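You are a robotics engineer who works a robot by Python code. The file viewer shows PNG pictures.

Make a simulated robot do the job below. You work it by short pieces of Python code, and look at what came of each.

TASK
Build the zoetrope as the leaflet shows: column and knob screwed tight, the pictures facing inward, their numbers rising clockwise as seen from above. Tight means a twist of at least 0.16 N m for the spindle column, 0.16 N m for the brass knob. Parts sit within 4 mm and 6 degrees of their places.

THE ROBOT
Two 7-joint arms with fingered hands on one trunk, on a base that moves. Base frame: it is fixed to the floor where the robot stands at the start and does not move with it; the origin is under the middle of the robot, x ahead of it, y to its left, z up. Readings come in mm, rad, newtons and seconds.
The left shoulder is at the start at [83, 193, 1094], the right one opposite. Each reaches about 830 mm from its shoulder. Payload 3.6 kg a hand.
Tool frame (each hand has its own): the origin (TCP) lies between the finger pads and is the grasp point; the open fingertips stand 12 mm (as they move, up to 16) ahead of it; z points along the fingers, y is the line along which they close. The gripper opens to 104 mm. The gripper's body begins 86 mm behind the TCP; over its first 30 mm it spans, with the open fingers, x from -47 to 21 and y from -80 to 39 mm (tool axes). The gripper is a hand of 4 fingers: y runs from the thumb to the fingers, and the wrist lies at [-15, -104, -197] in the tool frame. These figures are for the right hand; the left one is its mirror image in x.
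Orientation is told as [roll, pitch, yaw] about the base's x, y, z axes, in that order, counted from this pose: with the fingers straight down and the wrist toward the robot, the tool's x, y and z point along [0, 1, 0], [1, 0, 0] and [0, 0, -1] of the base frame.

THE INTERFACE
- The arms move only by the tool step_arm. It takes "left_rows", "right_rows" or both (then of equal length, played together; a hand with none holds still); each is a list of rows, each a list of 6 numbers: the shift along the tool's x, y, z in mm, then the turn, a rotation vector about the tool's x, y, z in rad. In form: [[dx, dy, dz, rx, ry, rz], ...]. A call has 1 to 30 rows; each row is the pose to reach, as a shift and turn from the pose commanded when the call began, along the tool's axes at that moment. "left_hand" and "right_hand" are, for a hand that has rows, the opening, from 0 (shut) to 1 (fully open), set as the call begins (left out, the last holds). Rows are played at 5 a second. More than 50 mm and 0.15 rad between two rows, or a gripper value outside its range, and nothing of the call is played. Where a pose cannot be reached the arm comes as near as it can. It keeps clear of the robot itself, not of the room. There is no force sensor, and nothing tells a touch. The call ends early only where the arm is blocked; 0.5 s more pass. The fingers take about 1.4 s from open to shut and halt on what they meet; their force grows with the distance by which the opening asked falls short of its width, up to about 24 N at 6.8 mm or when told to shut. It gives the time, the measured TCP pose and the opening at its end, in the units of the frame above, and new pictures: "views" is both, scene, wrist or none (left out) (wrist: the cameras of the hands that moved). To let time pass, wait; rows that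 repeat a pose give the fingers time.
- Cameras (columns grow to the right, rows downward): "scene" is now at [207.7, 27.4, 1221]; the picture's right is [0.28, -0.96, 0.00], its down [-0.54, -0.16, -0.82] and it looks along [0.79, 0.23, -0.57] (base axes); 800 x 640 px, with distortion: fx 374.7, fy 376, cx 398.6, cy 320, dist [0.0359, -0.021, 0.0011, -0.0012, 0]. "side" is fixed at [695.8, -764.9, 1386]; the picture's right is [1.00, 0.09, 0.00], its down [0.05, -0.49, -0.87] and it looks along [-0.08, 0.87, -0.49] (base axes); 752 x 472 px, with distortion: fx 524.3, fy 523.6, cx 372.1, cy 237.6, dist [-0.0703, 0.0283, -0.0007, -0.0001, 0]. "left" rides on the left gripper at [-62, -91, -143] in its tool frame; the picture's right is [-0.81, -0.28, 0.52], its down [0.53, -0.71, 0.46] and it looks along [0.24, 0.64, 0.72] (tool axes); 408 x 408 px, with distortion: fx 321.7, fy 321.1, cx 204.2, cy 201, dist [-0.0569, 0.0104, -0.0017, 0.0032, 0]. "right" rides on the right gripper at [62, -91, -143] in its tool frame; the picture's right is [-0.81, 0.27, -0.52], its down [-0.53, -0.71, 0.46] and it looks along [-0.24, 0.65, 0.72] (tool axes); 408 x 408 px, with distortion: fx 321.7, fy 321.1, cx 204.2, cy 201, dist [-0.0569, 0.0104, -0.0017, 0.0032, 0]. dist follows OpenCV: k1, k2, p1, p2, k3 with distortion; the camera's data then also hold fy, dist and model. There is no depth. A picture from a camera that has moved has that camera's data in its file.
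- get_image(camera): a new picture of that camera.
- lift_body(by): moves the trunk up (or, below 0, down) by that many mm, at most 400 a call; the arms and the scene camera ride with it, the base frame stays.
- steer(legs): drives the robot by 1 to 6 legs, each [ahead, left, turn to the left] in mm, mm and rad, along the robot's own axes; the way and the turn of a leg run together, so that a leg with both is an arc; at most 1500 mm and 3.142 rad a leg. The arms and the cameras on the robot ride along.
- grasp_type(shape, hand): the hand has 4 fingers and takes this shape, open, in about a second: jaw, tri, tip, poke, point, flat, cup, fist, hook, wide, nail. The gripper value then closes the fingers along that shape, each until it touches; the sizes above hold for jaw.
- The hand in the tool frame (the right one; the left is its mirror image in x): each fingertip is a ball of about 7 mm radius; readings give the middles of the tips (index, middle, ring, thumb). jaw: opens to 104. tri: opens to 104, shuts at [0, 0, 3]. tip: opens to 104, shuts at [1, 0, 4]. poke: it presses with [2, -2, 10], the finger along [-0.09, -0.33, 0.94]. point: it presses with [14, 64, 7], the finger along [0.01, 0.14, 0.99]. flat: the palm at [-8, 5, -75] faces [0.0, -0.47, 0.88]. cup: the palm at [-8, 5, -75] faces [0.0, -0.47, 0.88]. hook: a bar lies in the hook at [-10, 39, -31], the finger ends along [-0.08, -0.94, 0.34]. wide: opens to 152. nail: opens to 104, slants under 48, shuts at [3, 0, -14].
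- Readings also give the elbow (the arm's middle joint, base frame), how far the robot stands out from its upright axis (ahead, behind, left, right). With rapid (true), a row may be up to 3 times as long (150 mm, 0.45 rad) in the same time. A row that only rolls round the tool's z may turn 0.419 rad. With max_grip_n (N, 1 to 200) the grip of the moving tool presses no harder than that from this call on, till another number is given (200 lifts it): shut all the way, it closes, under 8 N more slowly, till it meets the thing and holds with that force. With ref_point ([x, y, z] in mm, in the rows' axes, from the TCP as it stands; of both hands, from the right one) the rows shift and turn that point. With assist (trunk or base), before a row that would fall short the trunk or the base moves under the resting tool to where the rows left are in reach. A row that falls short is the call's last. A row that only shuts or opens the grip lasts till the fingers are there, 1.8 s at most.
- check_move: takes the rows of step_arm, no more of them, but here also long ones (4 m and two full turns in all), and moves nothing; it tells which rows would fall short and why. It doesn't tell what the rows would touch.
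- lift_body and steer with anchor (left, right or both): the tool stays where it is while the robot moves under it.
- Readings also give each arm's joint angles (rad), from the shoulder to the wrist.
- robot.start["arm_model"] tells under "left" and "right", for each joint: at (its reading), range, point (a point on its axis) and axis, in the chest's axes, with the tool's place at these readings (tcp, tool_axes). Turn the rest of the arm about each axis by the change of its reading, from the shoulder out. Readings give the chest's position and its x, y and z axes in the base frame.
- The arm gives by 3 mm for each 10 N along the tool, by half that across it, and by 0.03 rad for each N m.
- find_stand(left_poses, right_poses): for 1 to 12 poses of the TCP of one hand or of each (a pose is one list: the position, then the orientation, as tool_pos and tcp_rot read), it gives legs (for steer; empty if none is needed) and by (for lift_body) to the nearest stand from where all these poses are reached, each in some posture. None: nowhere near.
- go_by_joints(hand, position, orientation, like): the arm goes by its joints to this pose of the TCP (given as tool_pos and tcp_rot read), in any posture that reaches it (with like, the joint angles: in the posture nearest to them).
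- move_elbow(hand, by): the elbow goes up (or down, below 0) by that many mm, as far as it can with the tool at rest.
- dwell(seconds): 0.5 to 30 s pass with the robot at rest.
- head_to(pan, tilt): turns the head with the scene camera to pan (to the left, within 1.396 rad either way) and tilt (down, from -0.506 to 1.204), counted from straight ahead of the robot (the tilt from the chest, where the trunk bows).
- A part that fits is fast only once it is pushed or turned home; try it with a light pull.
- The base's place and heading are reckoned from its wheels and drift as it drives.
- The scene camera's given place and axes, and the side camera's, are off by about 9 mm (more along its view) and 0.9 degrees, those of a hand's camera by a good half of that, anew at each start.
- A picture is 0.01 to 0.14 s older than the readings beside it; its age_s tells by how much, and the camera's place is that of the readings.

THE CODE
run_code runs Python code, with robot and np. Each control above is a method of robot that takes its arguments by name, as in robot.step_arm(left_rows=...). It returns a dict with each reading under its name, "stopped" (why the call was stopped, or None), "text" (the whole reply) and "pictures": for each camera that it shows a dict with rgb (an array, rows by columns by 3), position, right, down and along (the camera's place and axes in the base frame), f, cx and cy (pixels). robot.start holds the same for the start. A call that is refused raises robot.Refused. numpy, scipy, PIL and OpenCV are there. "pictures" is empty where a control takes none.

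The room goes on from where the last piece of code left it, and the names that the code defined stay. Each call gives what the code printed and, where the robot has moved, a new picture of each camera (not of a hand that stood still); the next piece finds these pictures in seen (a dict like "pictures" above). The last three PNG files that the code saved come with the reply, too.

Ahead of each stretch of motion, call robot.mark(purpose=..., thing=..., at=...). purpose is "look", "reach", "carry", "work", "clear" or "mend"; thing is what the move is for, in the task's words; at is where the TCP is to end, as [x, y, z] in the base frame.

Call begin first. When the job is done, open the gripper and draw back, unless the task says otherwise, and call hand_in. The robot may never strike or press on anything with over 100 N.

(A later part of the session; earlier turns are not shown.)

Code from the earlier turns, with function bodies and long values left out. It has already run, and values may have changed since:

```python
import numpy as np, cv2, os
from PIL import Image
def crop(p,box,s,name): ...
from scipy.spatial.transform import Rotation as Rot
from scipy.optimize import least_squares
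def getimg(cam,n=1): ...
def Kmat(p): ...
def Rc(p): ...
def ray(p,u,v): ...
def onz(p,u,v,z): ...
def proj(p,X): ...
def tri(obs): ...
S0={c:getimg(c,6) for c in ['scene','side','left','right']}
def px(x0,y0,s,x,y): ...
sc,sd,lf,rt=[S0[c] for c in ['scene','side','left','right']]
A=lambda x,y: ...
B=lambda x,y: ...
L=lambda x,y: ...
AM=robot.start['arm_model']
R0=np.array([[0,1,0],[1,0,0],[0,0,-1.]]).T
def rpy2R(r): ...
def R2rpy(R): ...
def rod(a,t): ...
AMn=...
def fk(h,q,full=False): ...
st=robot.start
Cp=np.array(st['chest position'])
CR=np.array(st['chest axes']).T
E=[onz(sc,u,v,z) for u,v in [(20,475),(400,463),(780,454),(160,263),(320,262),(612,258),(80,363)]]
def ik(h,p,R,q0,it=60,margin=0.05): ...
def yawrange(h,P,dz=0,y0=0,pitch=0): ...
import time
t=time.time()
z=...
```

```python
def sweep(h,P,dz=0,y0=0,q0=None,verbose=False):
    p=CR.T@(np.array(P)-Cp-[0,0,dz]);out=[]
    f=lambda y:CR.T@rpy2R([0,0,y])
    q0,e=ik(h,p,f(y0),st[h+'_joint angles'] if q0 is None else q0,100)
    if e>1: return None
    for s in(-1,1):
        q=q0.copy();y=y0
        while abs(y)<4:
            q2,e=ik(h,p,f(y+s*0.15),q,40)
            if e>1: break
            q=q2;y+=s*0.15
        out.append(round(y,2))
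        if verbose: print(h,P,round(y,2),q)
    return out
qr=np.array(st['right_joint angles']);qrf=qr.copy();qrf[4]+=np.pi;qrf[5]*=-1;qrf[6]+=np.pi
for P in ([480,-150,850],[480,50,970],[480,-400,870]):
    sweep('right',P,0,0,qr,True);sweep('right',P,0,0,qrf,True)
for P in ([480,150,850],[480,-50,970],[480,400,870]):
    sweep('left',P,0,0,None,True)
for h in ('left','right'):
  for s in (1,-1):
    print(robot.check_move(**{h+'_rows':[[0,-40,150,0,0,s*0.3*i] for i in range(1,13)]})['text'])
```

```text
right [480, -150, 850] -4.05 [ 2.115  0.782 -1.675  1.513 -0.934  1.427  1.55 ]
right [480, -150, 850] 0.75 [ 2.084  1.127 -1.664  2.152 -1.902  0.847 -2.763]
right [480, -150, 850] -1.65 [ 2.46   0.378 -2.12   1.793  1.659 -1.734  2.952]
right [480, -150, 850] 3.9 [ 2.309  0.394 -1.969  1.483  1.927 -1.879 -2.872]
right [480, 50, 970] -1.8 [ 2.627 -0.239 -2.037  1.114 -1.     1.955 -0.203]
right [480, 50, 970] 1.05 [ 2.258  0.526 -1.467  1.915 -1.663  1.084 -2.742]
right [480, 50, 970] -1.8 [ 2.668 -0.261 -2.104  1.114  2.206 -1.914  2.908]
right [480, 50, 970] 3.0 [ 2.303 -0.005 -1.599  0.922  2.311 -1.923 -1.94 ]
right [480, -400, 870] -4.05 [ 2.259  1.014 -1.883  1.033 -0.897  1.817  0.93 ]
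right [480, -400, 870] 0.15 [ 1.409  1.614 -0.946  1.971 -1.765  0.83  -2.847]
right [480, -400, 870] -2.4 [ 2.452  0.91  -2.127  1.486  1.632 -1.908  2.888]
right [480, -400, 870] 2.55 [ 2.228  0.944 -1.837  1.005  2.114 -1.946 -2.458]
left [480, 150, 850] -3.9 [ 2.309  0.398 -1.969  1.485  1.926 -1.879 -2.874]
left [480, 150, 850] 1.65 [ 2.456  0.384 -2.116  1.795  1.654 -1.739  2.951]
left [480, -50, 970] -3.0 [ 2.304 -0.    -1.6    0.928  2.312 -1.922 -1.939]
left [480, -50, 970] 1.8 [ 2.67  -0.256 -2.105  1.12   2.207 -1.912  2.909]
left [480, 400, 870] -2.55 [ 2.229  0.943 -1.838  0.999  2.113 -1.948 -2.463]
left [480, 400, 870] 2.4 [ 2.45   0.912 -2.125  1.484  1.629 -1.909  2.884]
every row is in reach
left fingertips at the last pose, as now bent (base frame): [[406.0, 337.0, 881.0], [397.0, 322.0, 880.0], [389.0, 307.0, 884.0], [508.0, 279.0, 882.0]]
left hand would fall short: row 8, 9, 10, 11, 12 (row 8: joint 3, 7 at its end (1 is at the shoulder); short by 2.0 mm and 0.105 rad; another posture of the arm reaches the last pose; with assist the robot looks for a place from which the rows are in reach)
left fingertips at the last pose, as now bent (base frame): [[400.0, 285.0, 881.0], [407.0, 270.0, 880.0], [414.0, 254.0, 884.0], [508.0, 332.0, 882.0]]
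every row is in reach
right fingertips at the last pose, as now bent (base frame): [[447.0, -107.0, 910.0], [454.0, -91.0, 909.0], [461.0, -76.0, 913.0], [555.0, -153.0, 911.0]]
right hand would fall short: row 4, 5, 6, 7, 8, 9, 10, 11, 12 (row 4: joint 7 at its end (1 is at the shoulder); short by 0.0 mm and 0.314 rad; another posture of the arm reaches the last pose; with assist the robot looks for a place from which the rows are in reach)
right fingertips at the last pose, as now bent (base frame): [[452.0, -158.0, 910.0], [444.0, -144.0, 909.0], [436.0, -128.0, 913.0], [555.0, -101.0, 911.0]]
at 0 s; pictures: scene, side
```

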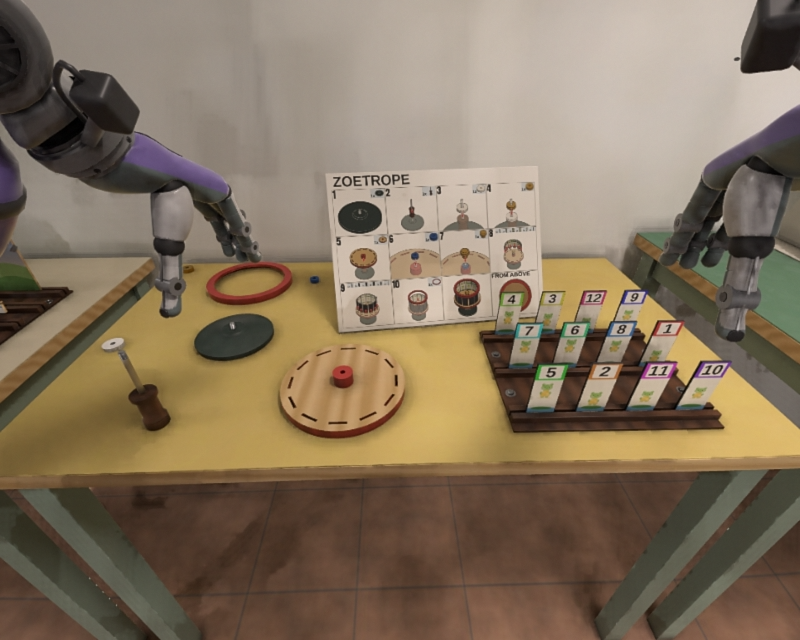

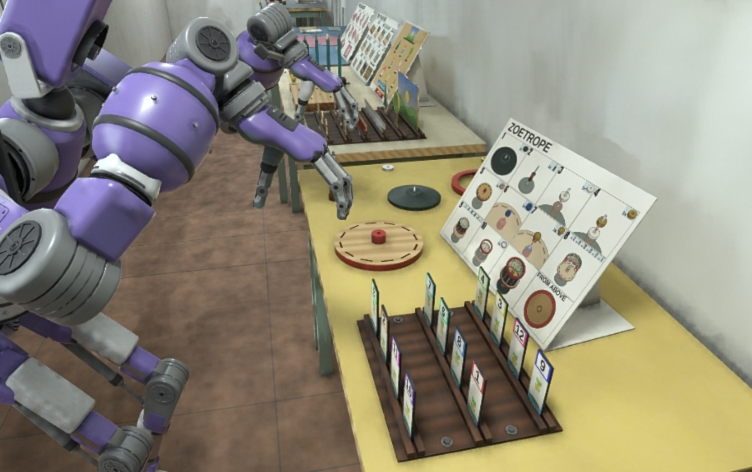

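```python
Rr=lambda x,y:(rt,*px(0,0,4,x,y))
a1=lambda x,y:(sc,*px(320,160,5,x,y)); b1=lambda x,y:(sd,*px(430,110,4,x,y))
a2=lambda x,y:(sc,*px(470,270,4.5,x,y)); b2=lambda x,y:(sd,*px(345,255,4.5,x,y))
F={'hub':[A(1050,527),B(533,617),L(953,617)],'white':[A(131,413),B(588,221),L(226,1085)],'stud':[A(607,331),B(746,341)],
'lfBL':[A(1036,372),B(900,625),L(731,527)],'lfTL':[a1(27,68),b1(322,31),L(268,106)],'lfTR':[a1(1090,30),b1(910,353)],
'coltop':[A(166,450),L(402,1193)],
'c5L':[a2(303,424),b2(127,108),Rr(305,843)],'c5R':[a2(445,424),b2(150,168),Rr(447,877)],
'c7L':[a2(213,237),b2(373,80),Rr(378,583)],'c7R':[a2(329,237),b2(405,130),Rr(499,622)],
'c4L':[a2(141,100),b2(612,52),Rr(437,384)],'c4R':[a2(245,100),b2(652,100),Rr(541,426)],
'c10L':[a2(1036,411),b2(279,517)],'c10R':[a2(1177,410),b2(316,610)],
'c9L':[a2(696,92),b2(876,425),Rr(932,602)],'c9R':[a2(801,91),b2(937,508)],
'c11L':[a2(795,414),b2(218,362),Rr(763,967)],'c11R':[a2(933,413),b2(251,445),Rr(869,1002)],
'rackFL':[a2(197,728),b2(53,299),Rr(151,1027)],'rackFR':[a2(1143,709),b2(240,929)],
'boltFL':[a2(182,551),b2(238,289),Rr(253,842)]}
def adj(p,d):
    q=dict(p);R=Rc(p);Rn=Rot.from_rotvec(d[3:]).as_matrix().T@R
    q['position']=np.array(p['position'])+R.T@d[:3];q['right'],q['down'],q['along']=Rn;return q
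cams=[sc,sd,lf,rt];names=list(F)
X0=np.array([tri(F[n])[0] for n in names])
def res(x):
    C={id(c):adj(c,x[6*i:6*i+6]) for i,c in enumerate(cams)};X=x[24:].reshape(-1,3);r=[]
    for n,Xn in zip(names,X):
        for p,u,v in F[n]: r+=list((proj(C[id(p)],Xn)[0]-[u,v])/0.5)
    for i,s in enumerate([1,1,.55,.55]): r+=list(x[6*i:6*i+3]/(5*s))+list(x[6*i+3:6*i+6]/(0.009*s))
    return np.array(r)
s=least_squares(res,np.r_[np.zeros(24),X0.ravel()],loss='soft_l1',x_scale='jac')
print(s.x[:24].reshape(4,6),np.sqrt(np.mean(s.fun[:-24]**2))*.5)
th=0.311;T=np.array([[np.cos(th),np.sin(th),0],[-np.sin(th),np.cos(th),0],[0,0,1]])
for n,X in zip(names,s.x[24:].reshape(-1,3)): print(n,X.round(1),(T@X).round(1))
CAL={k:s.x[6*i:6*i+6].copy() for i,k in enumerate(['scene','side','left','right'])}
XF=dict(zip(names,s.x[24:].reshape(-1,3)))
sc2=adj(sc,CAL['scene']);lf2=adj(lf,CAL['left']);sd2=adj(sd,CAL['side'])
def onaxis(p,u,v,xy):
    d=ray(p,u,v);o=np.array(p['position']);t=np.dot(np.array(xy[:2])-o[:2],d[:2])/np.dot(d[:2],d[:2]);return o+t*d
for x,y in [(250,608),(307,722)]: print(onaxis(sc2,*px(80,240,4,x,y),XF['coltop']))
crop(sc,(95,330,185,440),10,'a.png');crop(lf,(110,360,240,408),10,'b.png');crop(sd,(0,250,260,472),4,'c.png')
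```

```text
[[ 3.527  1.314  5.23   0.006  0.003  0.007]
 [-2.252  2.983  2.03  -0.006 -0.     0.001]
 [-0.653  1.87   2.265 -0.003 -0.001 -0.003]
 [10.028 -0.677 -7.281 -0.001 -0.    -0.   ]] 0.27946971721633224
hub [613.8 231.8 821.1] [655.2  32.8 821.1]
white [603.9 682.4 793.3] [783.7 464.9 793.3]
stud [685.2 483.1 821.1] [800.1 250.2 821.1]
lfBL [750.1 299.2 787.1] [805.7  55.3 787.1]
lfTL [ 886.7  358.9 1048.7] [ 954.    70.3 1048.7]
lfTR [1055.7  -26.  1047.8] [ 997.1 -347.8 1047.8]
coltop [479.4 467.  914.5] [599.3 297.9 914.5]
c5L [626.8 -47.3 889.6] [ 582.2 -236.9  889.6]
c5R [638.7 -85.8 890.6] [ 581.8 -277.2  890.6]
c7L [717.6 -19.8 890. ] [ 677.2 -238.4  890. ]
c7R [728.9 -57.  892.3] [ 676.5 -277.3  892.3]
c4L [809.4   8.4 889.3] [ 773.2 -239.7  889.3]
c4R [820.2 -29.2 891.6] [ 771.9 -278.7  891.6]
c10L [ 691.2 -253.4  889.4] [ 580.5 -452.8  889.4]
c10R [ 702.1 -292.   891.2] [ 579.1 -492.8  891.2]
c9L [ 873.6 -197.5  888.7] [ 771.2 -455.4  888.7]
c9R [ 884.1 -235.4  890.1] [ 769.7 -494.7  890.1]
c11L [ 670.  -185.1  889.6] [ 581.2 -381.2  889.6]
c11R [ 681.2 -223.9  889.5] [ 580.  -421.6  889.5]
rackFL [596.9 -34.4 787.2] [ 557.7 -215.4  787.2]
rackFR [ 685.5 -320.   787.8] [ 554.7 -514.4  787.8]
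boltFL [669.4 -26.5 791.6] [ 629.2 -230.1  791.6]
[479.436 466.952 845.35 ]
[478.714 467.387 788.814]
at 0 s; pictures: a.png, b.png, c.png
```

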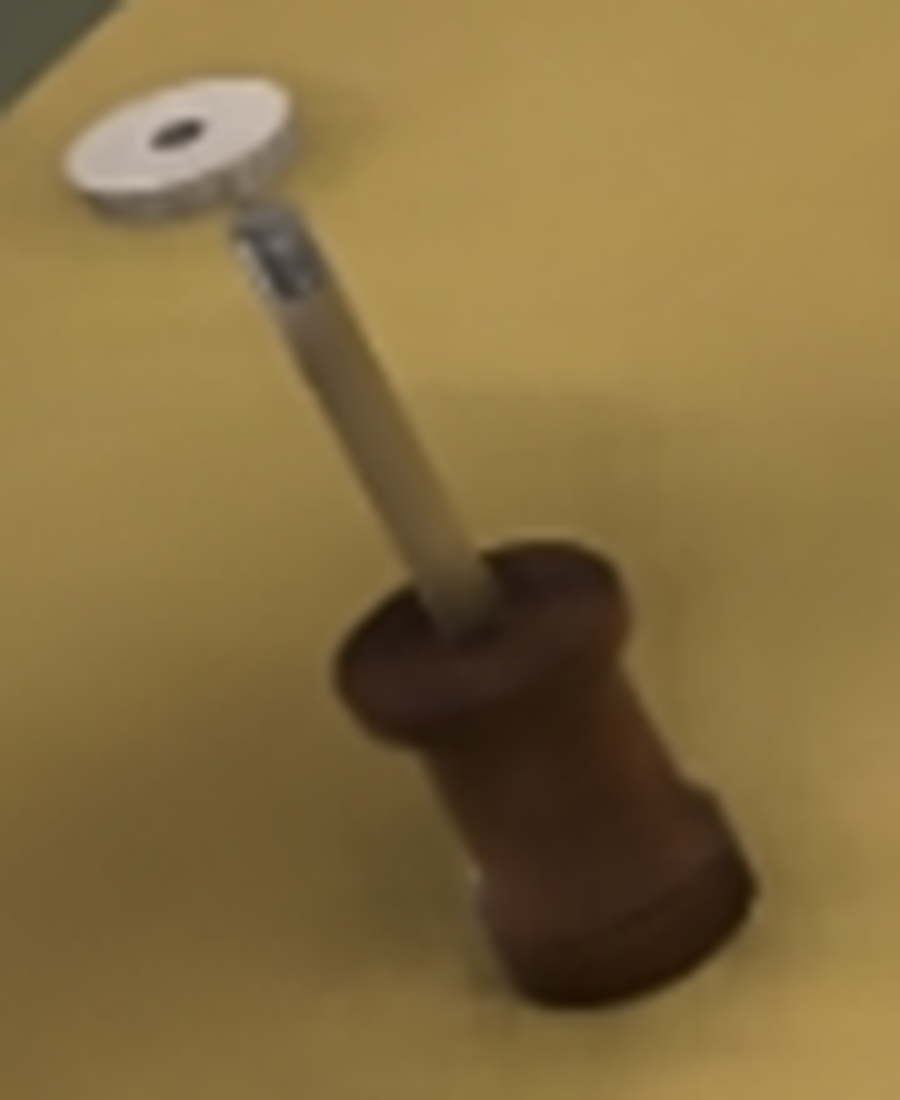

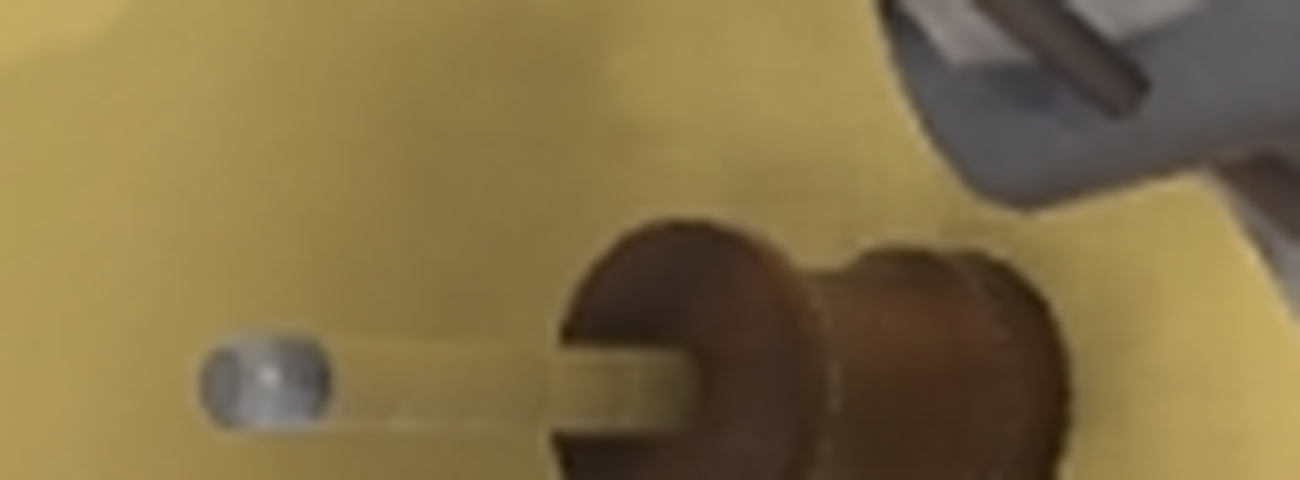

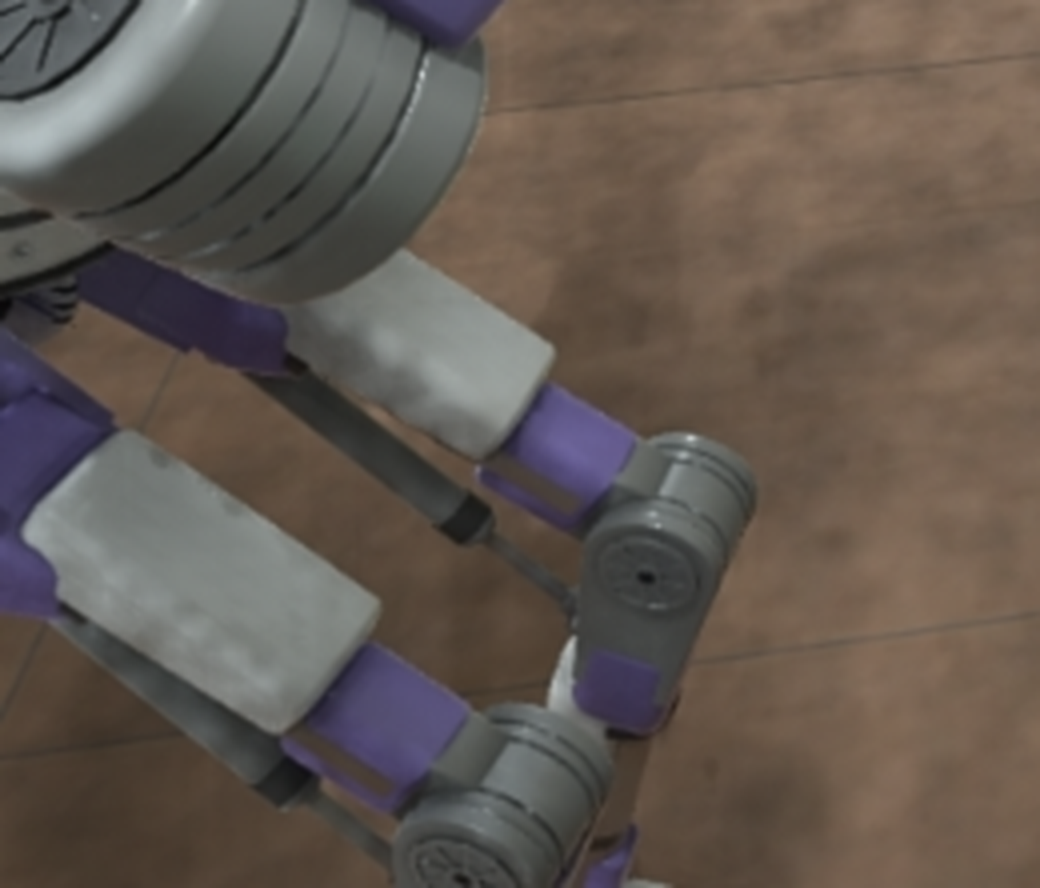

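```python
for n,(u,v,z) in dict(brass=(187.5,267,794),blue=(314,277.7,795),ring=(249,281,798)).items():
    X=onz(sc2,u,v,z);print(n,X,T@X,proj(sd2,X),proj(lf2,X))
crop(sd,(440,135,510,205),12,'a.png');crop(sc,(145,240,215,310),12,'b.png')
qlf=np.array(st['left_joint angles'])
def reach(h,P,yaw,u0,v0,hd=0,pitch=0,dz=0):
    Rz=Rot.from_euler('z',-hd).as_matrix()
    p=CR.T@(Rz@(np.array(P)-[u0,v0,0])-Cp-[0,0,dz]);q,e=ik(h,p,CR.T@Rz@rpy2R([0,pitch,yaw]),qlf,120)
    return q,e
tests=[('left',[599,298,845],0),('left',[599,298,845],-1),('left',[800,250,865],0.3),('left',[800,250,865],-2.8),('left',[784,465,792],0),('left',[1075,455,792],0),('left',[1075,455,792],0.3),('left',[1015,140,792],-0.5),('left',[800,250,950],0.3),('left',[800,250,950],-2.5),
('right',[655,33,815],0),('right',[800,250,960],0.7),('right',[580,-473,880],0),('right',[770,-475,880],0),('right',[582,-257,880],0),('right',[878,250,1010],0),('right',[855,305,1010],0.78),('right',[800,328,1010],1.57)]
for u0,v0 in [(330,110),(330,40),(300,180)]:
    print(u0,v0)
    for h,P,y in tests:
        q,e=reach(h,P,y,u0,v0);print('  ',h,P,y,round(e,1),q.round(2))
```

```text
brass [901.109 773.626 794.   ] [1094.619  460.765  794.   ] [[485.979 158.387]] [[ 44.482 243.487]]
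blue [931.977 440.817 795.   ] [1022.163  134.475  795.   ] [[511.011 206.606]] [[152.921 152.503]]
ring [871.105 576.723 798.   ] [1005.799  282.489  798.   ] [[482.024 182.714]] [[106.009 207.624]]
330 110
   left [599, 298, 845] 0 759.2 [-1.1   0.03  0.62  2.46  0.38 -1.11  0.33]
   left [599, 298, 845] -1 196.4 [-0.26  1.03  0.67  2.46  1.37 -1.18 -0.23]
   left [800, 250, 865] 0.3 0.0 [ 2.06  0.85 -1.6   2.32  0.83 -1.67  1.75]
   left [800, 250, 865] -2.8 0.0 [ 2.1   0.62 -1.6   1.42  2.14 -1.77 -1.95]
   left [784, 465, 792] 0 0.0 [ 0.34  1.17  0.12  2.15  0.85 -1.11  0.54]
   left [1075, 455, 792] 0 0.0 [ 1.72  0.45 -0.59  0.57  0.78 -0.97 -0.12]
   left [1075, 455, 792] 0.3 0.0 [ 1.69  0.45 -0.63  0.69  0.54 -1.04  0.36]
   left [1015, 140, 792] -0.5 0.0 [ 1.61  0.24 -0.88  1.13  0.77 -1.13  0.14]
   left [800, 250, 950] 0.3 0.0 [ 2.33  0.85 -1.57  2.31  1.12 -1.7   1.72]
   left [800, 250, 950] -2.5 0.0 [ 2.17  0.7  -1.43  1.48  2.23 -1.78 -1.6 ]
   right [655, 33, 815] 0 172.2 [ 2.07  0.64 -1.98  2.46  0.58 -1.8   2.1 ]
   right [800, 250, 960] 0.7 0.0 [ 2.06  0.16 -1.28  1.84  1.04 -1.46  0.91]
   right [580, -473, 880] 0 0.0 [-0.21  0.78  1.39  1.84  1.45 -1.52 -0.5 ]
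   right [770, -475, 880] 0 0.0 [ 0.48  1.12  0.63  1.5   1.25 -1.39 -0.34]
   right [582, -257, 880] 0 128.5 [-0.45  0.57  1.31  2.46  1.33 -1.35  0.12]
   right [878, 250, 1010] 0 0.0 [ 2.38 -0.03 -1.48  1.41  1.15 -1.6   1.42]
   right [855, 305, 1010] 0.78 0.0 [ 2.15 -0.05 -1.2   1.39  1.13 -1.4   0.61]
   right [800, 328, 1010] 1.57 0.0 [ 2.12 -0.09 -1.14  1.27  1.56 -1.35 -0.23]
330 40
   left [599, 298, 845] 0 420.0 [-0.52  0.38  0.84  2.46  0.78 -1.39  0.36]
   left [599, 298, 845] -1 77.1 [-0.34  0.92  0.9   2.46  1.6  -1.27 -0.55]
   left [800, 250, 865] 0.3 0.0 [ 1.69  1.07 -1.18  2.35  0.76 -1.65  1.45]
   left [800, 250, 865] -2.8 0.0 [ 2.14  0.75 -1.67  1.42  2.14 -1.81 -2.1 ]
   left [784, 465, 792] 0 0.0 [ 0.27  1.05  0.35  1.98  0.99 -1.13  0.2 ]
   left [1075, 455, 792] 0 29.2 [ 1.82  0.53 -0.85  0.38  1.13 -0.89 -0.3 ]
   left [1075, 455, 792] 0.3 35.0 [ 1.94  0.36 -0.66  0.08  0.75 -0.76 -0.06]
   left [1015, 140, 792] -0.5 0.0 [ 1.56  0.37 -0.79  1.19  0.84 -1.14  0.02]
   left [800, 250, 950] 0.3 0.0 [ 2.14  1.09 -1.35  2.34  1.06 -1.69  1.47]
   left [800, 250, 950] -2.5 0.0 [ 2.23  0.83 -1.53  1.45  2.25 -1.84 -1.76]
   right [655, 33, 815] 0 49.8 [ 2.21  0.23 -2.    2.46  0.8  -1.75  2.37]
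   right [800, 250, 960] 0.7 0.0 [ 2.11 -0.05 -1.34  1.61  1.03 -1.42  0.93]
   right [580, -473, 880] 0 0.0 [-0.25  0.68  1.38  2.14  1.43 -1.51 -0.32]
   right [770, -475, 880] 0 0.0 [ 0.38  1.06  0.65  1.79  1.19 -1.41 -0.1 ]
   right [582, -257, 880] 0 310.1 [-0.49  0.43  1.22  2.46  1.19 -1.37  0.27]
   right [878, 250, 1010] 0 0.0 [ 2.37 -0.28 -1.46  1.1   1.11 -1.58  1.35]
   right [855, 305, 1010] 0.78 0.0 [ 2.26 -0.26 -1.31  1.09  1.21 -1.28  0.58]
   right [800, 328, 1010] 1.57 0.0 [ 2.25 -0.31 -1.27  0.93  1.69 -1.23 -0.33]
300 180
   left [599, 298, 845] 0 356.4 [ 2.04  1.05 -1.87  2.46  0.57 -1.83  1.91]
   left [599, 298, 845] -1 199.5 [ 0.77  1.28 -0.44  2.46  1.08 -1.12  0.28]
   left [800, 250, 865] 0.3 0.0 [ 2.15  0.58 -1.69  2.12  0.89 -1.65  1.85]
   left [800, 250, 865] -2.8 0.0 [ 2.09  0.37 -1.57  1.18  2.12 -1.78 -1.94]
   left [784, 465, 792] 0 0.0 [ 0.79  1.07 -0.33  2.17  0.7  -1.27  0.71]
   left [1075, 455, 792] 0 4.0 [ 1.92  0.22 -0.87  0.15  0.98 -0.8  -0.14]
   left [1075, 455, 792] 0.3 0.0 [ 1.84  0.22 -0.71  0.34  0.5  -0.91  0.39]
   left [1015, 140, 792] -0.5 0.0 [ 1.75 -0.02 -0.94  0.71  0.78 -0.99  0.09]
   left [800, 250, 950] 0.3 0.0 [ 2.39  0.58 -1.65  2.11  1.14 -1.67  1.8 ]
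   left [800, 250, 950] -2.5 0.0 [ 2.16  0.46 -1.41  1.27  2.19 -1.77 -1.57]
   right [655, 33, 815] 0 181.3 [ 1.66  1.12 -1.54  2.46  0.47 -1.62  1.58]
   right [800, 250, 960] 0.7 0.0 [ 1.98  0.35 -1.18  1.89  1.07 -1.47  0.74]
   right [580, -473, 880] 0 0.0 [-0.02  0.97  1.29  1.47  1.39 -1.55 -0.67]
   right [770, -475, 880] 0 0.0 [ 0.97  1.27  0.08  1.    1.42 -1.27 -0.6 ]
   right [582, -257, 880] 0 0.0 [-0.24  0.7   1.25  2.39  1.33 -1.47 -0.03]
   right [878, 250, 1010] 0 0.0 [ 2.33  0.17 -1.44  1.51  1.11 -1.59  1.31]
   right [855, 305, 1010] 0.78 0.0 [ 2.07  0.12 -1.1   1.47  1.13 -1.45  0.48]
   right [800, 328, 1010] 1.57 0.0 [ 2.05  0.06 -1.04  1.35  1.56 -1.44 -0.33]
at 0 s; pictures: a.png, b.png
```

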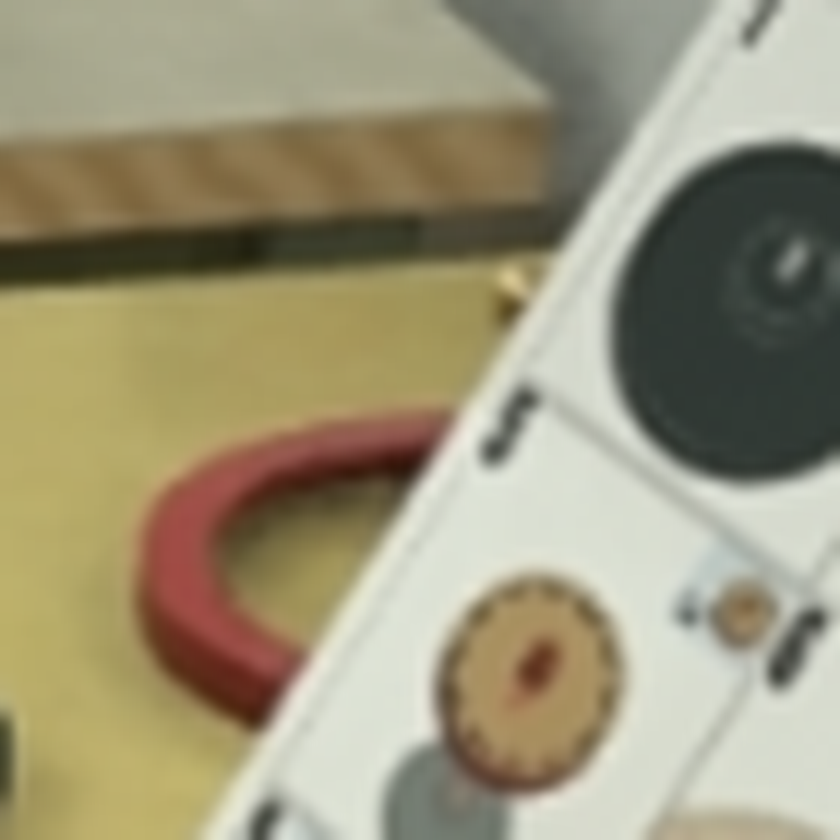

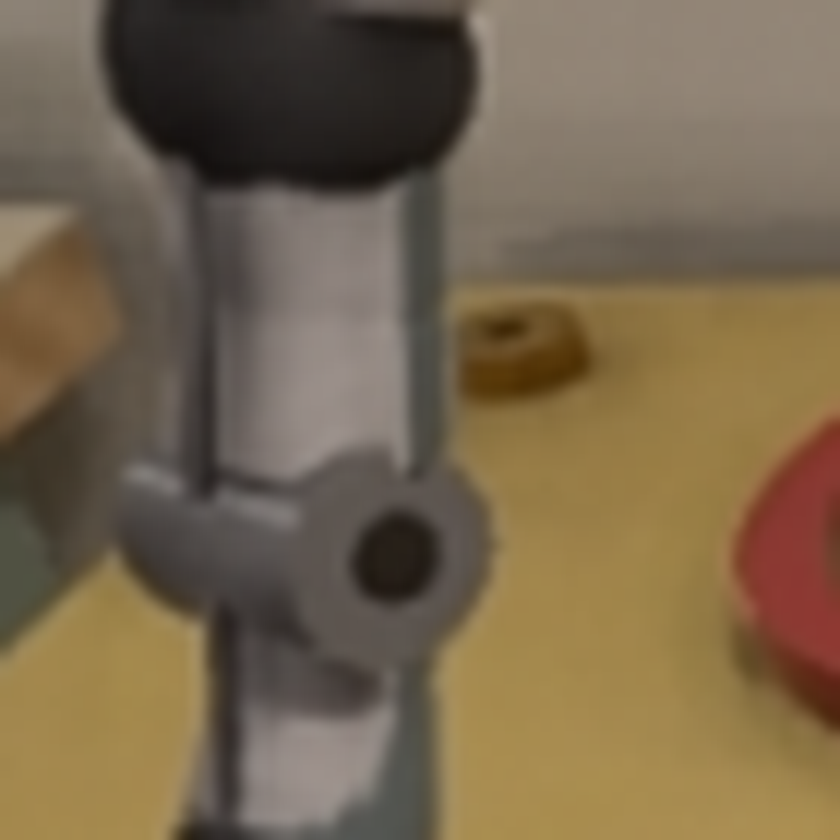

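```python
import pickle
from scipy.spatial.transform import Slerp
STATE=dict(st);CMD={h:(np.array(st[h+'_tool_pos'],float),rpy2R([0,0,0])) for h in('left','right')}
LOG=[];PICS=[]
def upd(r):
    for k,v in r.items():
        if k!='pictures': STATE[k]=v
    LOG.append({k:v for k,v in r.items() if k not in('pictures','text')})
    if r.get('stopped'): print('STOPPED',r['stopped'])
    return r
def meas(h): return np.array(STATE[h+'_tool_pos'],float),rpy2R(STATE[h+'_tcp_rot'])
def sync(h): CMD[h]=meas(h)
def show(h):
    p,R=meas(h);c,Rc_=CMD[h]
    print(h,'pos',p,'rpy',np.array(STATE[h+'_tcp_rot']),'err',(p-c).round(1),Rot.from_matrix(R@Rc_.T).as_rotvec().round(4),'w',STATE[h+'_width'],'q',np.array(STATE[h+'_joint angles']).round(2))
def path(h,wps,v=40,w=0.12,blend=25,n=None,start=None):
    # smooth path through waypoints [(pos,R)], eased at both ends; returns absolute poses per row
    pts=[CMD[h] if start is None else start]+[(np.array(p,float),R) for p,R in wps];Ps=[];Rs=[]
    for (p0,Ra),(p1,Rb) in zip(pts[:-1],pts[1:]):
        rv=Rot.from_matrix(Rb@Ra.T).as_rotvec();L=max(np.linalg.norm(p1-p0),np.linalg.norm(rv)*v/w,1e-3);m=max(2,int(L/0.5))
        for t in np.arange(m)/m: Ps.append(p0+t*(p1-p0));Rs.append((Ra,rv*t))
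    Ps.append(pts[-1][0]);Rs.append((pts[-1][1],np.zeros(3)));Ps=np.array(Ps);N=len(Ps)
    if len(pts)>2 and blend>0:
        Q=Ps.copy();cs=np.vstack([np.zeros(3),np.cumsum(Ps,0)])
        for i in range(N):
            k=int(min(blend*2,i,N-1-i));Q[i]=(cs[i+k+1]-cs[i-k])/(2*k+1)
        Ps=Q
    L=N*0.5
    if n is None: n=max(1,int(np.ceil(L/v+(1.5 if L>v*0.6 else 0))))
    wt=np.ones(n)
    if n>=3: wt[0]=0.5;wt[-1]=0.35
    if n>=6: wt[-2]=0.7
    s=np.cumsum(wt)/wt.sum();out=[]
    for t in s:
        i=int(round(t*(N-1)));out.append((Ps[i],Rot.from_rotvec(Rs[i][1]).as_matrix()@Rs[i][0]))
    return out
def torows(h,poses):
    p0,Ra=CMD[h];return [[float(x) for x in np.r_[Ra.T@(p-p0),Rot.from_matrix(Ra.T@R).as_rotvec()]] for p,R in poses]
def play(lp=None,rp=None,lh=None,rh=None,**kw):
    n=max(len(lp or []),len(rp or []))
    for i in range(0,n,30):
        a=dict(kw);seg={}
        for h,ps,g in(('left',lp,lh),('right',rp,rh)):
            if ps:
                ps=ps+[ps[-1]]*(n-len(ps));seg[h]=ps[i:i+30];a[h+'_rows']=torows(h,seg[h])
                if g is not None and i==0: a[h+'_hand']=float(g)
        r=upd(robot.step_arm(**a))
        for h in seg: CMD[h]=seg[h][-1]
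        if r.get('stopped') or 'short' in r['text']: print(r['text']);break
    for h in seg: show(h)
    return r
def go(h,wps,g=None,v=40,w=0.12,blend=25,n=None,**kw):
    ps=path(h,wps,v,w,blend,n)
    return play(lp=ps,lh=g,**kw) if h=='left' else play(rp=ps,rh=g,**kw)
def grip(h,g,**kw):
    return play(lp=[CMD[h]],lh=g,**kw) if h=='left' else play(rp=[CMD[h]],rh=g,**kw)
def chk(h,wps,**k):
    ps=path(h,wps,**k);ps=ps[::max(1,int(np.ceil(len(ps)/29)))]+[ps[-1]]
    print(robot.check_move(**{h+'_rows':torows(h,ps)})['text'])
def Y(yaw,pitch=0,roll=0): return rpy2R([roll,pitch,yaw])
SN={}
def snap(tag,cams=('scene','side','left','right'),n=4):
    d={}
    for c in cams:
        p=getimg(c,n);p['cam']=c;p['tag']=tag;p['st']=dict(STATE);p['cmd']=dict(CMD);d[c]=p
    SN[tag]=d;return d
for c in S0: S0[c].update(cam=c,tag='s0',st=dict(st),cmd=dict(CMD))
SN['s0']=S0
robot.mark(purpose='reach',thing='spindle column',at=[479,465,847])
r=upd(robot.grasp_type(shape='tri',hand='left'));print(r['text'])
r=go('left',[([479,464.5,945],Y(0.2))],g=0.7)
print(r['text'])
d=snap('s1');crop(d['left'],(0,0,408,408),3,'a.png');crop(d['scene'],(0,200,350,460),3.5,'b.png')
```

```text
clock: 0.9
left_tool_pos: [495.1, 306.2, 1033.4]
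left_tcp_rot: [-0.002, -0.001, -0.001]
left_width: 102.2
left_shape: tri
left_fingertips: [[-7.9, 58.3, 2.8], [8.1, 58.7, 3.9], [25.4, -6.4, -51.9], [-0.1, -59.3, 2.4]]
left_joint angles: [1.553, 1.002, -0.276, 2.054, 1.127, -1.899, 0.585]
left_elbow: [240.5, 451.8, 1019.6]
right_tool_pos: [541.6, -126.9, 1062.5]
right_tcp_rot: [-0.001, 0.0, 0.0]
right_width: 103.9
right_shape: jaw
right_fingertips: [[5.3, 57.5, 3.9], [-10.7, 59.1, 3.5], [-28.1, 58.9, 0.5], [-0.3, -59.0, 1.2]]
right_joint angles: [2.091, 0.651, -0.93, 1.911, -2.047, 1.88, -2.138]
right_elbow: [345.4, -365.8, 1095.5]
trunk travel left (down, up): [-325.0, 211.0]
robot x, y, heading: [-0.2, -1.5, 0.0]
stands out: [618.0, 279.0, 530.0, 438.0]
chest position: [65.8, -0.7, 1105.6]
chest axes: [[0.8388, 0.0, -0.5444], [0.0, 1.0, 0.0], [0.5444, 0.0, 0.8388]]
head pan, tilt: [0.281, 0.6]
left pos [478.5 466.  945.4] rpy [-0.004  0.003  0.201] err [-0.5  1.5  0.4] [-0.004  0.002  0.001] w 73.4 q [ 0.7   1.24  0.33  1.89  1.12 -1.5   0.38]
clock: 2.8
left_tool_pos: [478.5, 466.0, 945.4]
left_tcp_rot: [-0.004, 0.003, 0.201]
left_width: 73.4
left_shape: tri
left_fingertips: [[-9.4, 44.1, 3.1], [9.0, 44.2, 3.3], [24.0, -7.9, -55.2], [0.0, -44.5, 2.7]]
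left_joint angles: [0.7, 1.241, 0.333, 1.894, 1.121, -1.501, 0.377]
left_elbow: [123.3, 491.6, 1002.7]
right_tool_pos: [541.6, -126.8, 1062.6]
right_tcp_rot: [-0.001, 0.0, 0.0]
right_width: 103.9
right_shape: jaw
right_fingertips: [[5.3, 57.5, 3.9], [-10.7, 59.1, 3.5], [-28.1, 58.9, 0.5], [-0.3, -59.0, 1.2]]
right_joint angles: [2.098, 0.649, -0.929, 1.908, -2.044, 1.885, -2.14]
right_elbow: [346.7, -362.7, 1097.0]
left joints allow a turn about the tool's z of: [1.745, -1.047]
trunk travel left (down, up): [-325.0, 211.0]
robot x, y, heading: [-0.2, -1.5, 0.0]
stands out: [618.0, 280.0, 562.0, 438.0]
chest position: [66.8, -0.7, 1102.0]
chest axes: [[0.8375, 0.0, -0.5464], [0.0, 1.0, 0.0], [0.5464, 0.0, 0.8375]]
head pan, tilt: [0.281, 0.6]
at 3 s; pictures: scene, left, side, a.png, b.png
```

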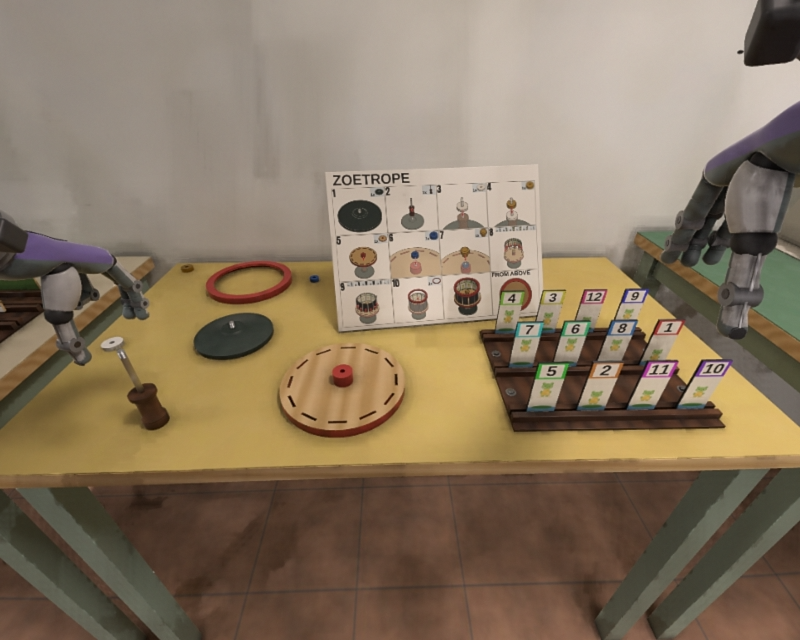

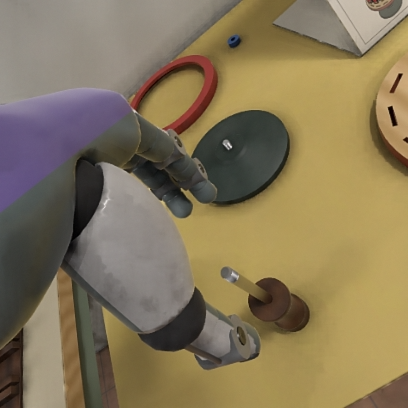

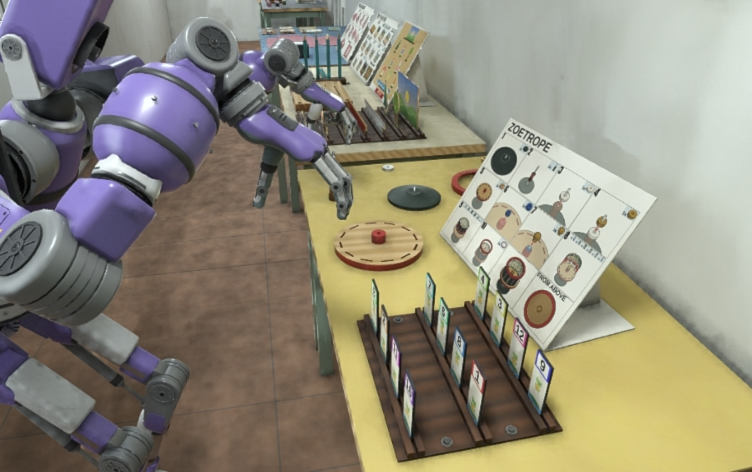

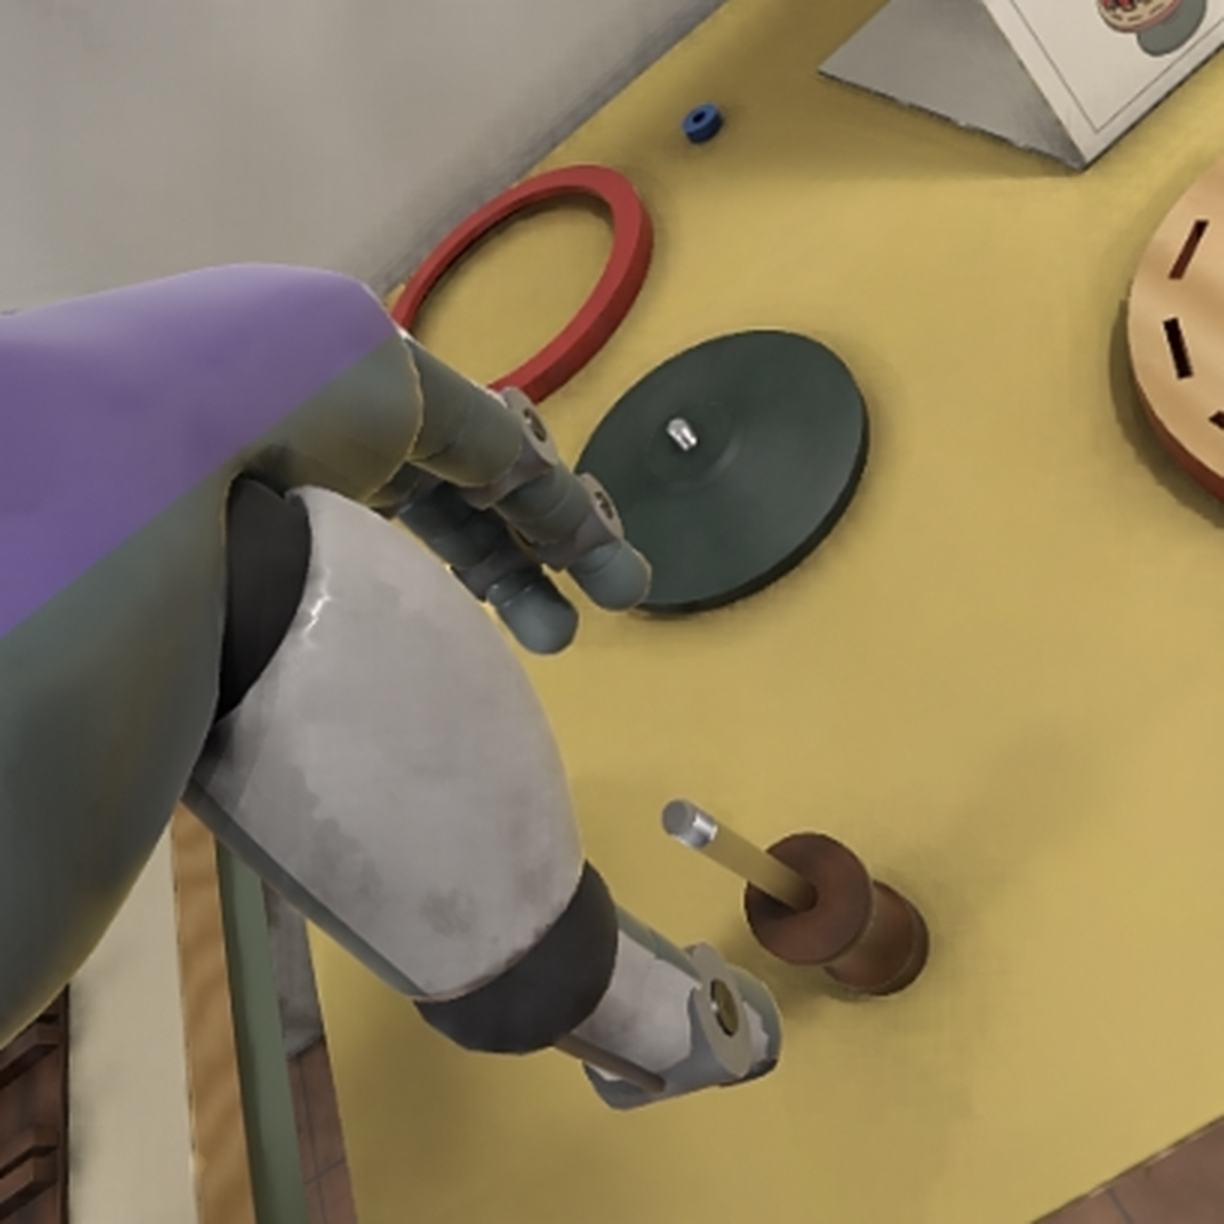

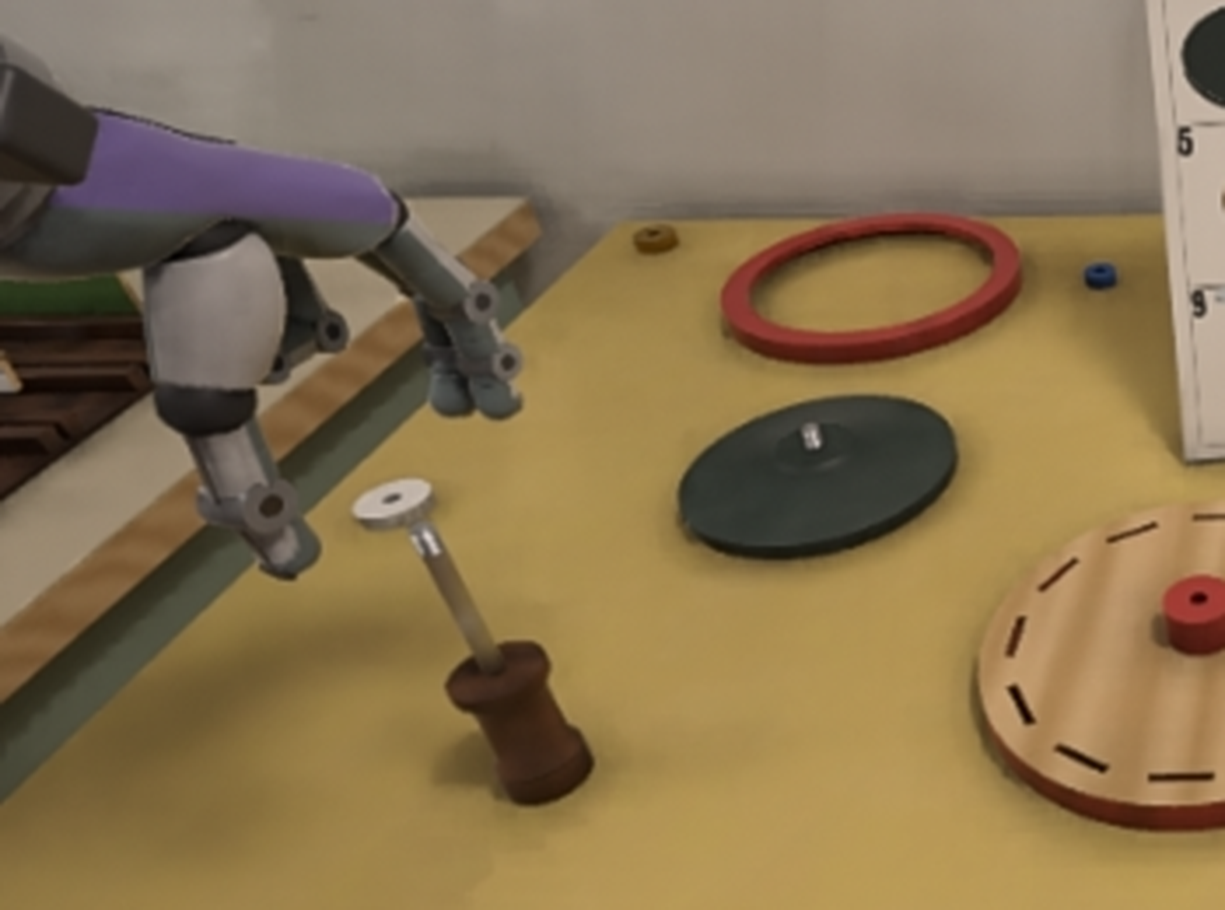

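```python
from scipy.ndimage import map_coordinates,gaussian_filter
def cp(p,cal=None):
    q=adj(p,(cal or CAL)[p['cam']]);return q
def edges(p,uv,nrm,rng=3.,sig=0.6,sign=None):
    im=p['rgb'].astype(float);ts=np.arange(-rng-1,rng+1.01,0.1);tg=np.c_[-nrm[:,1],nrm[:,0]]
    prof=0
    for o in(-0.7,0,0.7):
        S=uv[:,None,:]+ts[None,:,None]*nrm[:,None,:]+o*tg[:,None,:]
        prof=prof+np.stack([map_coordinates(im[...,c],[S[...,1],S[...,0]],order=1,mode='nearest') for c in range(3)],-1)/3
    g=gaussian_filter(prof,(0,sig*10,0),order=(0,1,0))*10
    m=np.linalg.norm(g,axis=-1) if sign is None else g@np.array(sign,float)
    m=m[:,10:-10];t=ts[10:-10];k=m.argmax(1);ok=(k>0)&(k<len(t)-1)
    H,W=im.shape[:2];ok&=(uv[:,0]>2)&(uv[:,0]<W-3)&(uv[:,1]>2)&(uv[:,1]<H-3)
    return uv+t[k][:,None]*nrm,m[np.arange(len(k)),k]*ok
def cpts(c,r,a,R=np.eye(3)): return np.array(c)+r*np.c_[np.cos(a),np.sin(a),0*a]@R.T
def curve_n(p,f,x):
    uv=proj(p,f(x,0));t=proj(p,f(x,1e-3))-uv;t/=np.linalg.norm(t,axis=1)[:,None];return uv,np.c_[t[:,1],-t[:,0]]
def fitcurve(p,f,x0,rngs=(4,2,1.5),thr=4,prior=None,sign=None):
    x=np.array(x0,float)
    for rg in rngs:
        uv,n=curve_n(p,f,x);e,w=edges(p,uv,n,rg,sign=sign);ok=w>thr
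        def rs(y):
            r=((proj(p,f(y,0))-e)*n).sum(1)[ok]
            return r if prior is None else np.r_[r,(y-x0)/np.array(prior)*0.3]
        s=least_squares(rs,x,loss='cauchy',f_scale=0.35);x=s.x
    r=s.fun[:ok.sum()]
    return x,e[ok],np.abs(r)<0.6,float(np.median(np.abs(r)))
OV=[]
def circ(p,c,r,arc=None,R=np.eye(3),fixr=False,name='',N=60,at=None,**k):
    # horizontal circle at the height of c; arc in deg, counted from the direction toward the camera
    c=np.array(c,float)
    if at is not None:
        d=ray(p,*at);o=np.array(p['position']);c=o+d*((c-o)@R[:,2])/(d@R[:,2])
    dd=R.T@(np.array(p['position'])-c);a0=np.arctan2(dd[1],dd[0])
    a=a0+np.radians(np.arange(N)*360/N if arc is None else np.concatenate([np.arange(l,h+.1,360/N) for l,h in arc]))
    f=lambda x,d:cpts(c+R@[x[0],x[1],0],r if fixr else x[2],a+d,R)
    x,e,inl,md=fitcurve(p,f,np.array([0,0,r]),prior=[30,30,10],**k);C=c+R@[x[0],x[1],0];uv=proj(p,C)[0]
    OV.append((p,proj(p,f(x,0)),e,inl,uv,name));print(name,p['cam'],p['tag'],C.round(2),'r %.2f'%x[2],'px',uv.round(2),'inl %d/%d md %.2f'%(inl.sum(),len(a),md))
    return C,x[2],uv
def ball(p,c,r=7.,at=None,arc=(0,360),name='',**k):
    # outline of a ball; arc in picture degrees (0 right, 90 down)
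    o=np.array(p['position']);c=np.array(c,float);D=np.linalg.norm(c-o)
    if at is not None: c=o+ray(p,*at)*D
    z=(c-o)/D;x=p['right']-z*(z@p['right']);x/=np.linalg.norm(x);R=np.c_[x,np.cross(z,x),z]
    a=np.radians(np.arange(arc[0],arc[1],6.));f=lambda x,d:cpts(c+R@[x[0],x[1],0],x[2],a+d,R)
    x,e,inl,md=fitcurve(p,f,np.array([0,0,r]),prior=[30,30,.5],**k);C=c+R@[x[0],x[1],0];uv=proj(p,C)[0]
    OV.append((p,proj(p,f(x,0)),e,inl,uv,name));print(name,p['cam'],p['tag'],'r %.2f'%x[2],'px',uv.round(2),'inl %d/%d md %.2f'%(inl.sum(),len(a),md));return uv
def ovshow(name='a.png',size=300,cols=4):
    tiles=[]
    for p,cv,e,inl,c,nm in OV:
        lo=np.minimum(cv.min(0),c);hi=np.maximum(cv.max(0),c);m=(lo+hi)/2;hw=(hi-lo).max()/2*1.2+5;s=size/(2*hw)
        M=np.array([[s,0,size/2-s*m[0]],[0,s,size/2-s*m[1]]]);t=cv2.warpAffine(p['rgb'],M,(size,size),flags=cv2.INTER_CUBIC)
        t=(255*(t/255.)**0.75).astype(np.uint8)
        tf=lambda q:tuple(int(round(v)) for v in M@[q[0],q[1],1])
        for q in cv: cv2.circle(t,tf(q),1,(0,255,255),-1)
        for q,i in zip(e,inl):
            if not i: cv2.circle(t,tf(q),1,(255,0,255),-1)
        cv2.drawMarker(t,tf(c),(0,255,0),cv2.MARKER_CROSS,8);cv2.putText(t,nm+' '+p['cam']+' '+p['tag'],(3,14),0,0.45,(255,255,255),1);tiles.append(t)
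    cols=min(cols,len(tiles))
    while len(tiles)%cols: tiles.append(np.zeros_like(tiles[0]))
    Image.fromarray(np.vstack([np.hstack(tiles[i:i+cols]) for i in range(0,len(tiles),cols)])).save(name);OV.clear()
def tips(p,h):
    s=p['st'];return np.array(s[h+'_tool_pos'])+np.array(s[h+'_fingertips'])@rpy2R(s[h+'_tcp_rot']).T
OBS=[] # (feature, picture, uv, sigma)
for n in F:
    for p,u,v in F[n]:
        if n not in('hub','white','coltop','stud'): OBS.append((n,p,np.array([u,v]),0.6))
def ob(n,p,uv,s=0.25): OBS.append((n,p,np.array(uv,float),s))
s1=SN['s1'];l1=cp(s1['left']);c1=cp(s1['scene']);l0=cp(lf);c0=cp(sc);d0=cp(sd)
ob('coltop',s1['left'],circ(l1,[479,467,914.5],4,at=px(0,0,3,680,818),name='coltop',rngs=(2,1.5,1.2))[2])
ob('woodtop',s1['left'],circ(l1,[479,467,845],17,at=px(0,0,3,806,897),name='wood')[2])
ob('woodtop',s1['scene'],circ(c1,[479,467,845],17,arc=[(70,290)],name='wood',rngs=(2,1.5))[2],0.4)
ob('woodtop',lf,circ(l0,[479,467,845],17,at=px(110,360,10,685,385),name='wood',rngs=(2,1.5))[2],0.5)
for q,p in((l0,lf),(c0,sc),(d0,sd)):
    ob('hub',p,circ(q,XF['hub'],14,name='hub',rngs=(2,1.5))[2])
    ob('white',p,circ(q,XF['white'],17,name='white',rngs=(2,1.2))[2])
for q,p in((l1,s1['left']),(c0,sc),(d0,sd)): ob('baseT',p,circ(q,[685,483,794],65,arc=[(95,265)],name='base')[2],0.5)
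ovshow('a.png')
TIP=[]
for nm,p,h,i,at,arc in [('idx',s1['left'],'left',0,px(0,0,3,617,578),(-40,150)),('mid',s1['left'],'left',1,px(0,0,3,543,620),(-30,150)),
   ('idx',lf,'left',0,px(0,0,3,583,532),(-40,130)),('mid',lf,'left',1,px(0,0,3,522,577),(-30,150)),
   ('idx',s1['scene'],'left',0,px(0,200,3.5,499,397),(-20,170)),('mid',s1['scene'],'left',1,px(0,200,3.5,452,396),(40,190)),
   ('idx',sc,'left',0,px(130,230,6,749,158),(-20,170)),('mid',sc,'left',1,px(130,230,6,672,158),(60,190))]:
    q=cp(p);X=tips(p,h)[i];uv=ball(q,X,7,at,arc,nm,rngs=(2,1.2));print('   pred',proj(q,X)[0],'raw',proj(p,X)[0]);TIP.append((p,X,uv))
ovshow('b.png')
```

```text
coltop left s1 [482.4  467.02 914.5 ] r 3.93 px [225.73 271.98] inl 57/60 md 0.10
wood left s1 [481.17 466.18 845.  ] r 17.26 px [268.29 298.74] inl 55/60 md 0.20
wood scene s1 [478.4  465.26 845.  ] r 16.87 px [141.39 391.35] inl 33/37 md 0.07
wood left s0 [476.85 466.16 845.  ] r 18.56 px [177.89 400.  ] inl 27/60 md 0.20
hub left s0 [613.55 231.9  821.09] r 15.94 px [317.2  205.35] inl 58/60 md 0.05
white left s0 [603.64 682.95 793.28] r 16.88 px [ 74.65 361.45] inl 60/60 md 0.09
hub scene s0 [612.97 231.13 821.09] r 15.75 px [342.15 371.62] inl 58/60 md 0.05
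white scene s0 [603.54 681.71 793.28] r 16.88 px [112.38 342.94] inl 60/60 md 0.10
hub side s0 [613.45 230.3  821.09] r 15.85 px [378.16 232.68] inl 55/60 md 0.11
white side s0 [603.96 682.5  793.28] r 16.59 px [387.57 166.26] inl 46/60 md 0.24
base left s1 [665.65 476.72 794.  ] r 68.78 px [242.63 164.07] inl 6/29 md 0.14
base scene s0 [687.13 485.17 794.  ] r 69.90 px [234.53 333.25] inl 29/29 md 0.01
base side s0 [685.51 487.27 794.  ] r 69.53 px [413.59 195.16] inl 29/29 md 0.08
idx left s1 r 7.19 px [205.38 192.  ] inl 30/32 md 0.12
   pred [197.786 197.633] raw [196.351 201.58 ]
mid left s1 r 7.12 px [181.26 206.82] inl 30/30 md 0.09
   pred [174.959 212.833] raw [173.833 216.608]
idx left s0 r 7.22 px [193.86 176.78] inl 26/29 md 0.10
   pred [189.412 184.645] raw [188.076 188.608]
mid left s0 r 7.16 px [173.88 191.78] inl 30/30 md 0.08
   pred [169.312 198.402] raw [168.243 202.188]
idx scene s1 r 7.31 px [142.14 313.99] inl 31/32 md 0.09
   pred [140.982 313.877] raw [148.294 311.004]
mid scene s1 r 8.37 px [129.57 312.52] inl 24/25 md 0.10
   pred [127.557 313.506] raw [135.059 310.545]
idx scene s0 r 6.68 px [254.62 256.43] inl 31/32 md 0.08
   pred [251.175 259.14 ] raw [257.693 257.832]
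mid scene s0 r 6.50 px [241.64 255.92] inl 20/22 md 0.08
   pred [238.814 258.096] raw [245.451 256.7  ]
at 3 s; pictures: a.png, b.png
```

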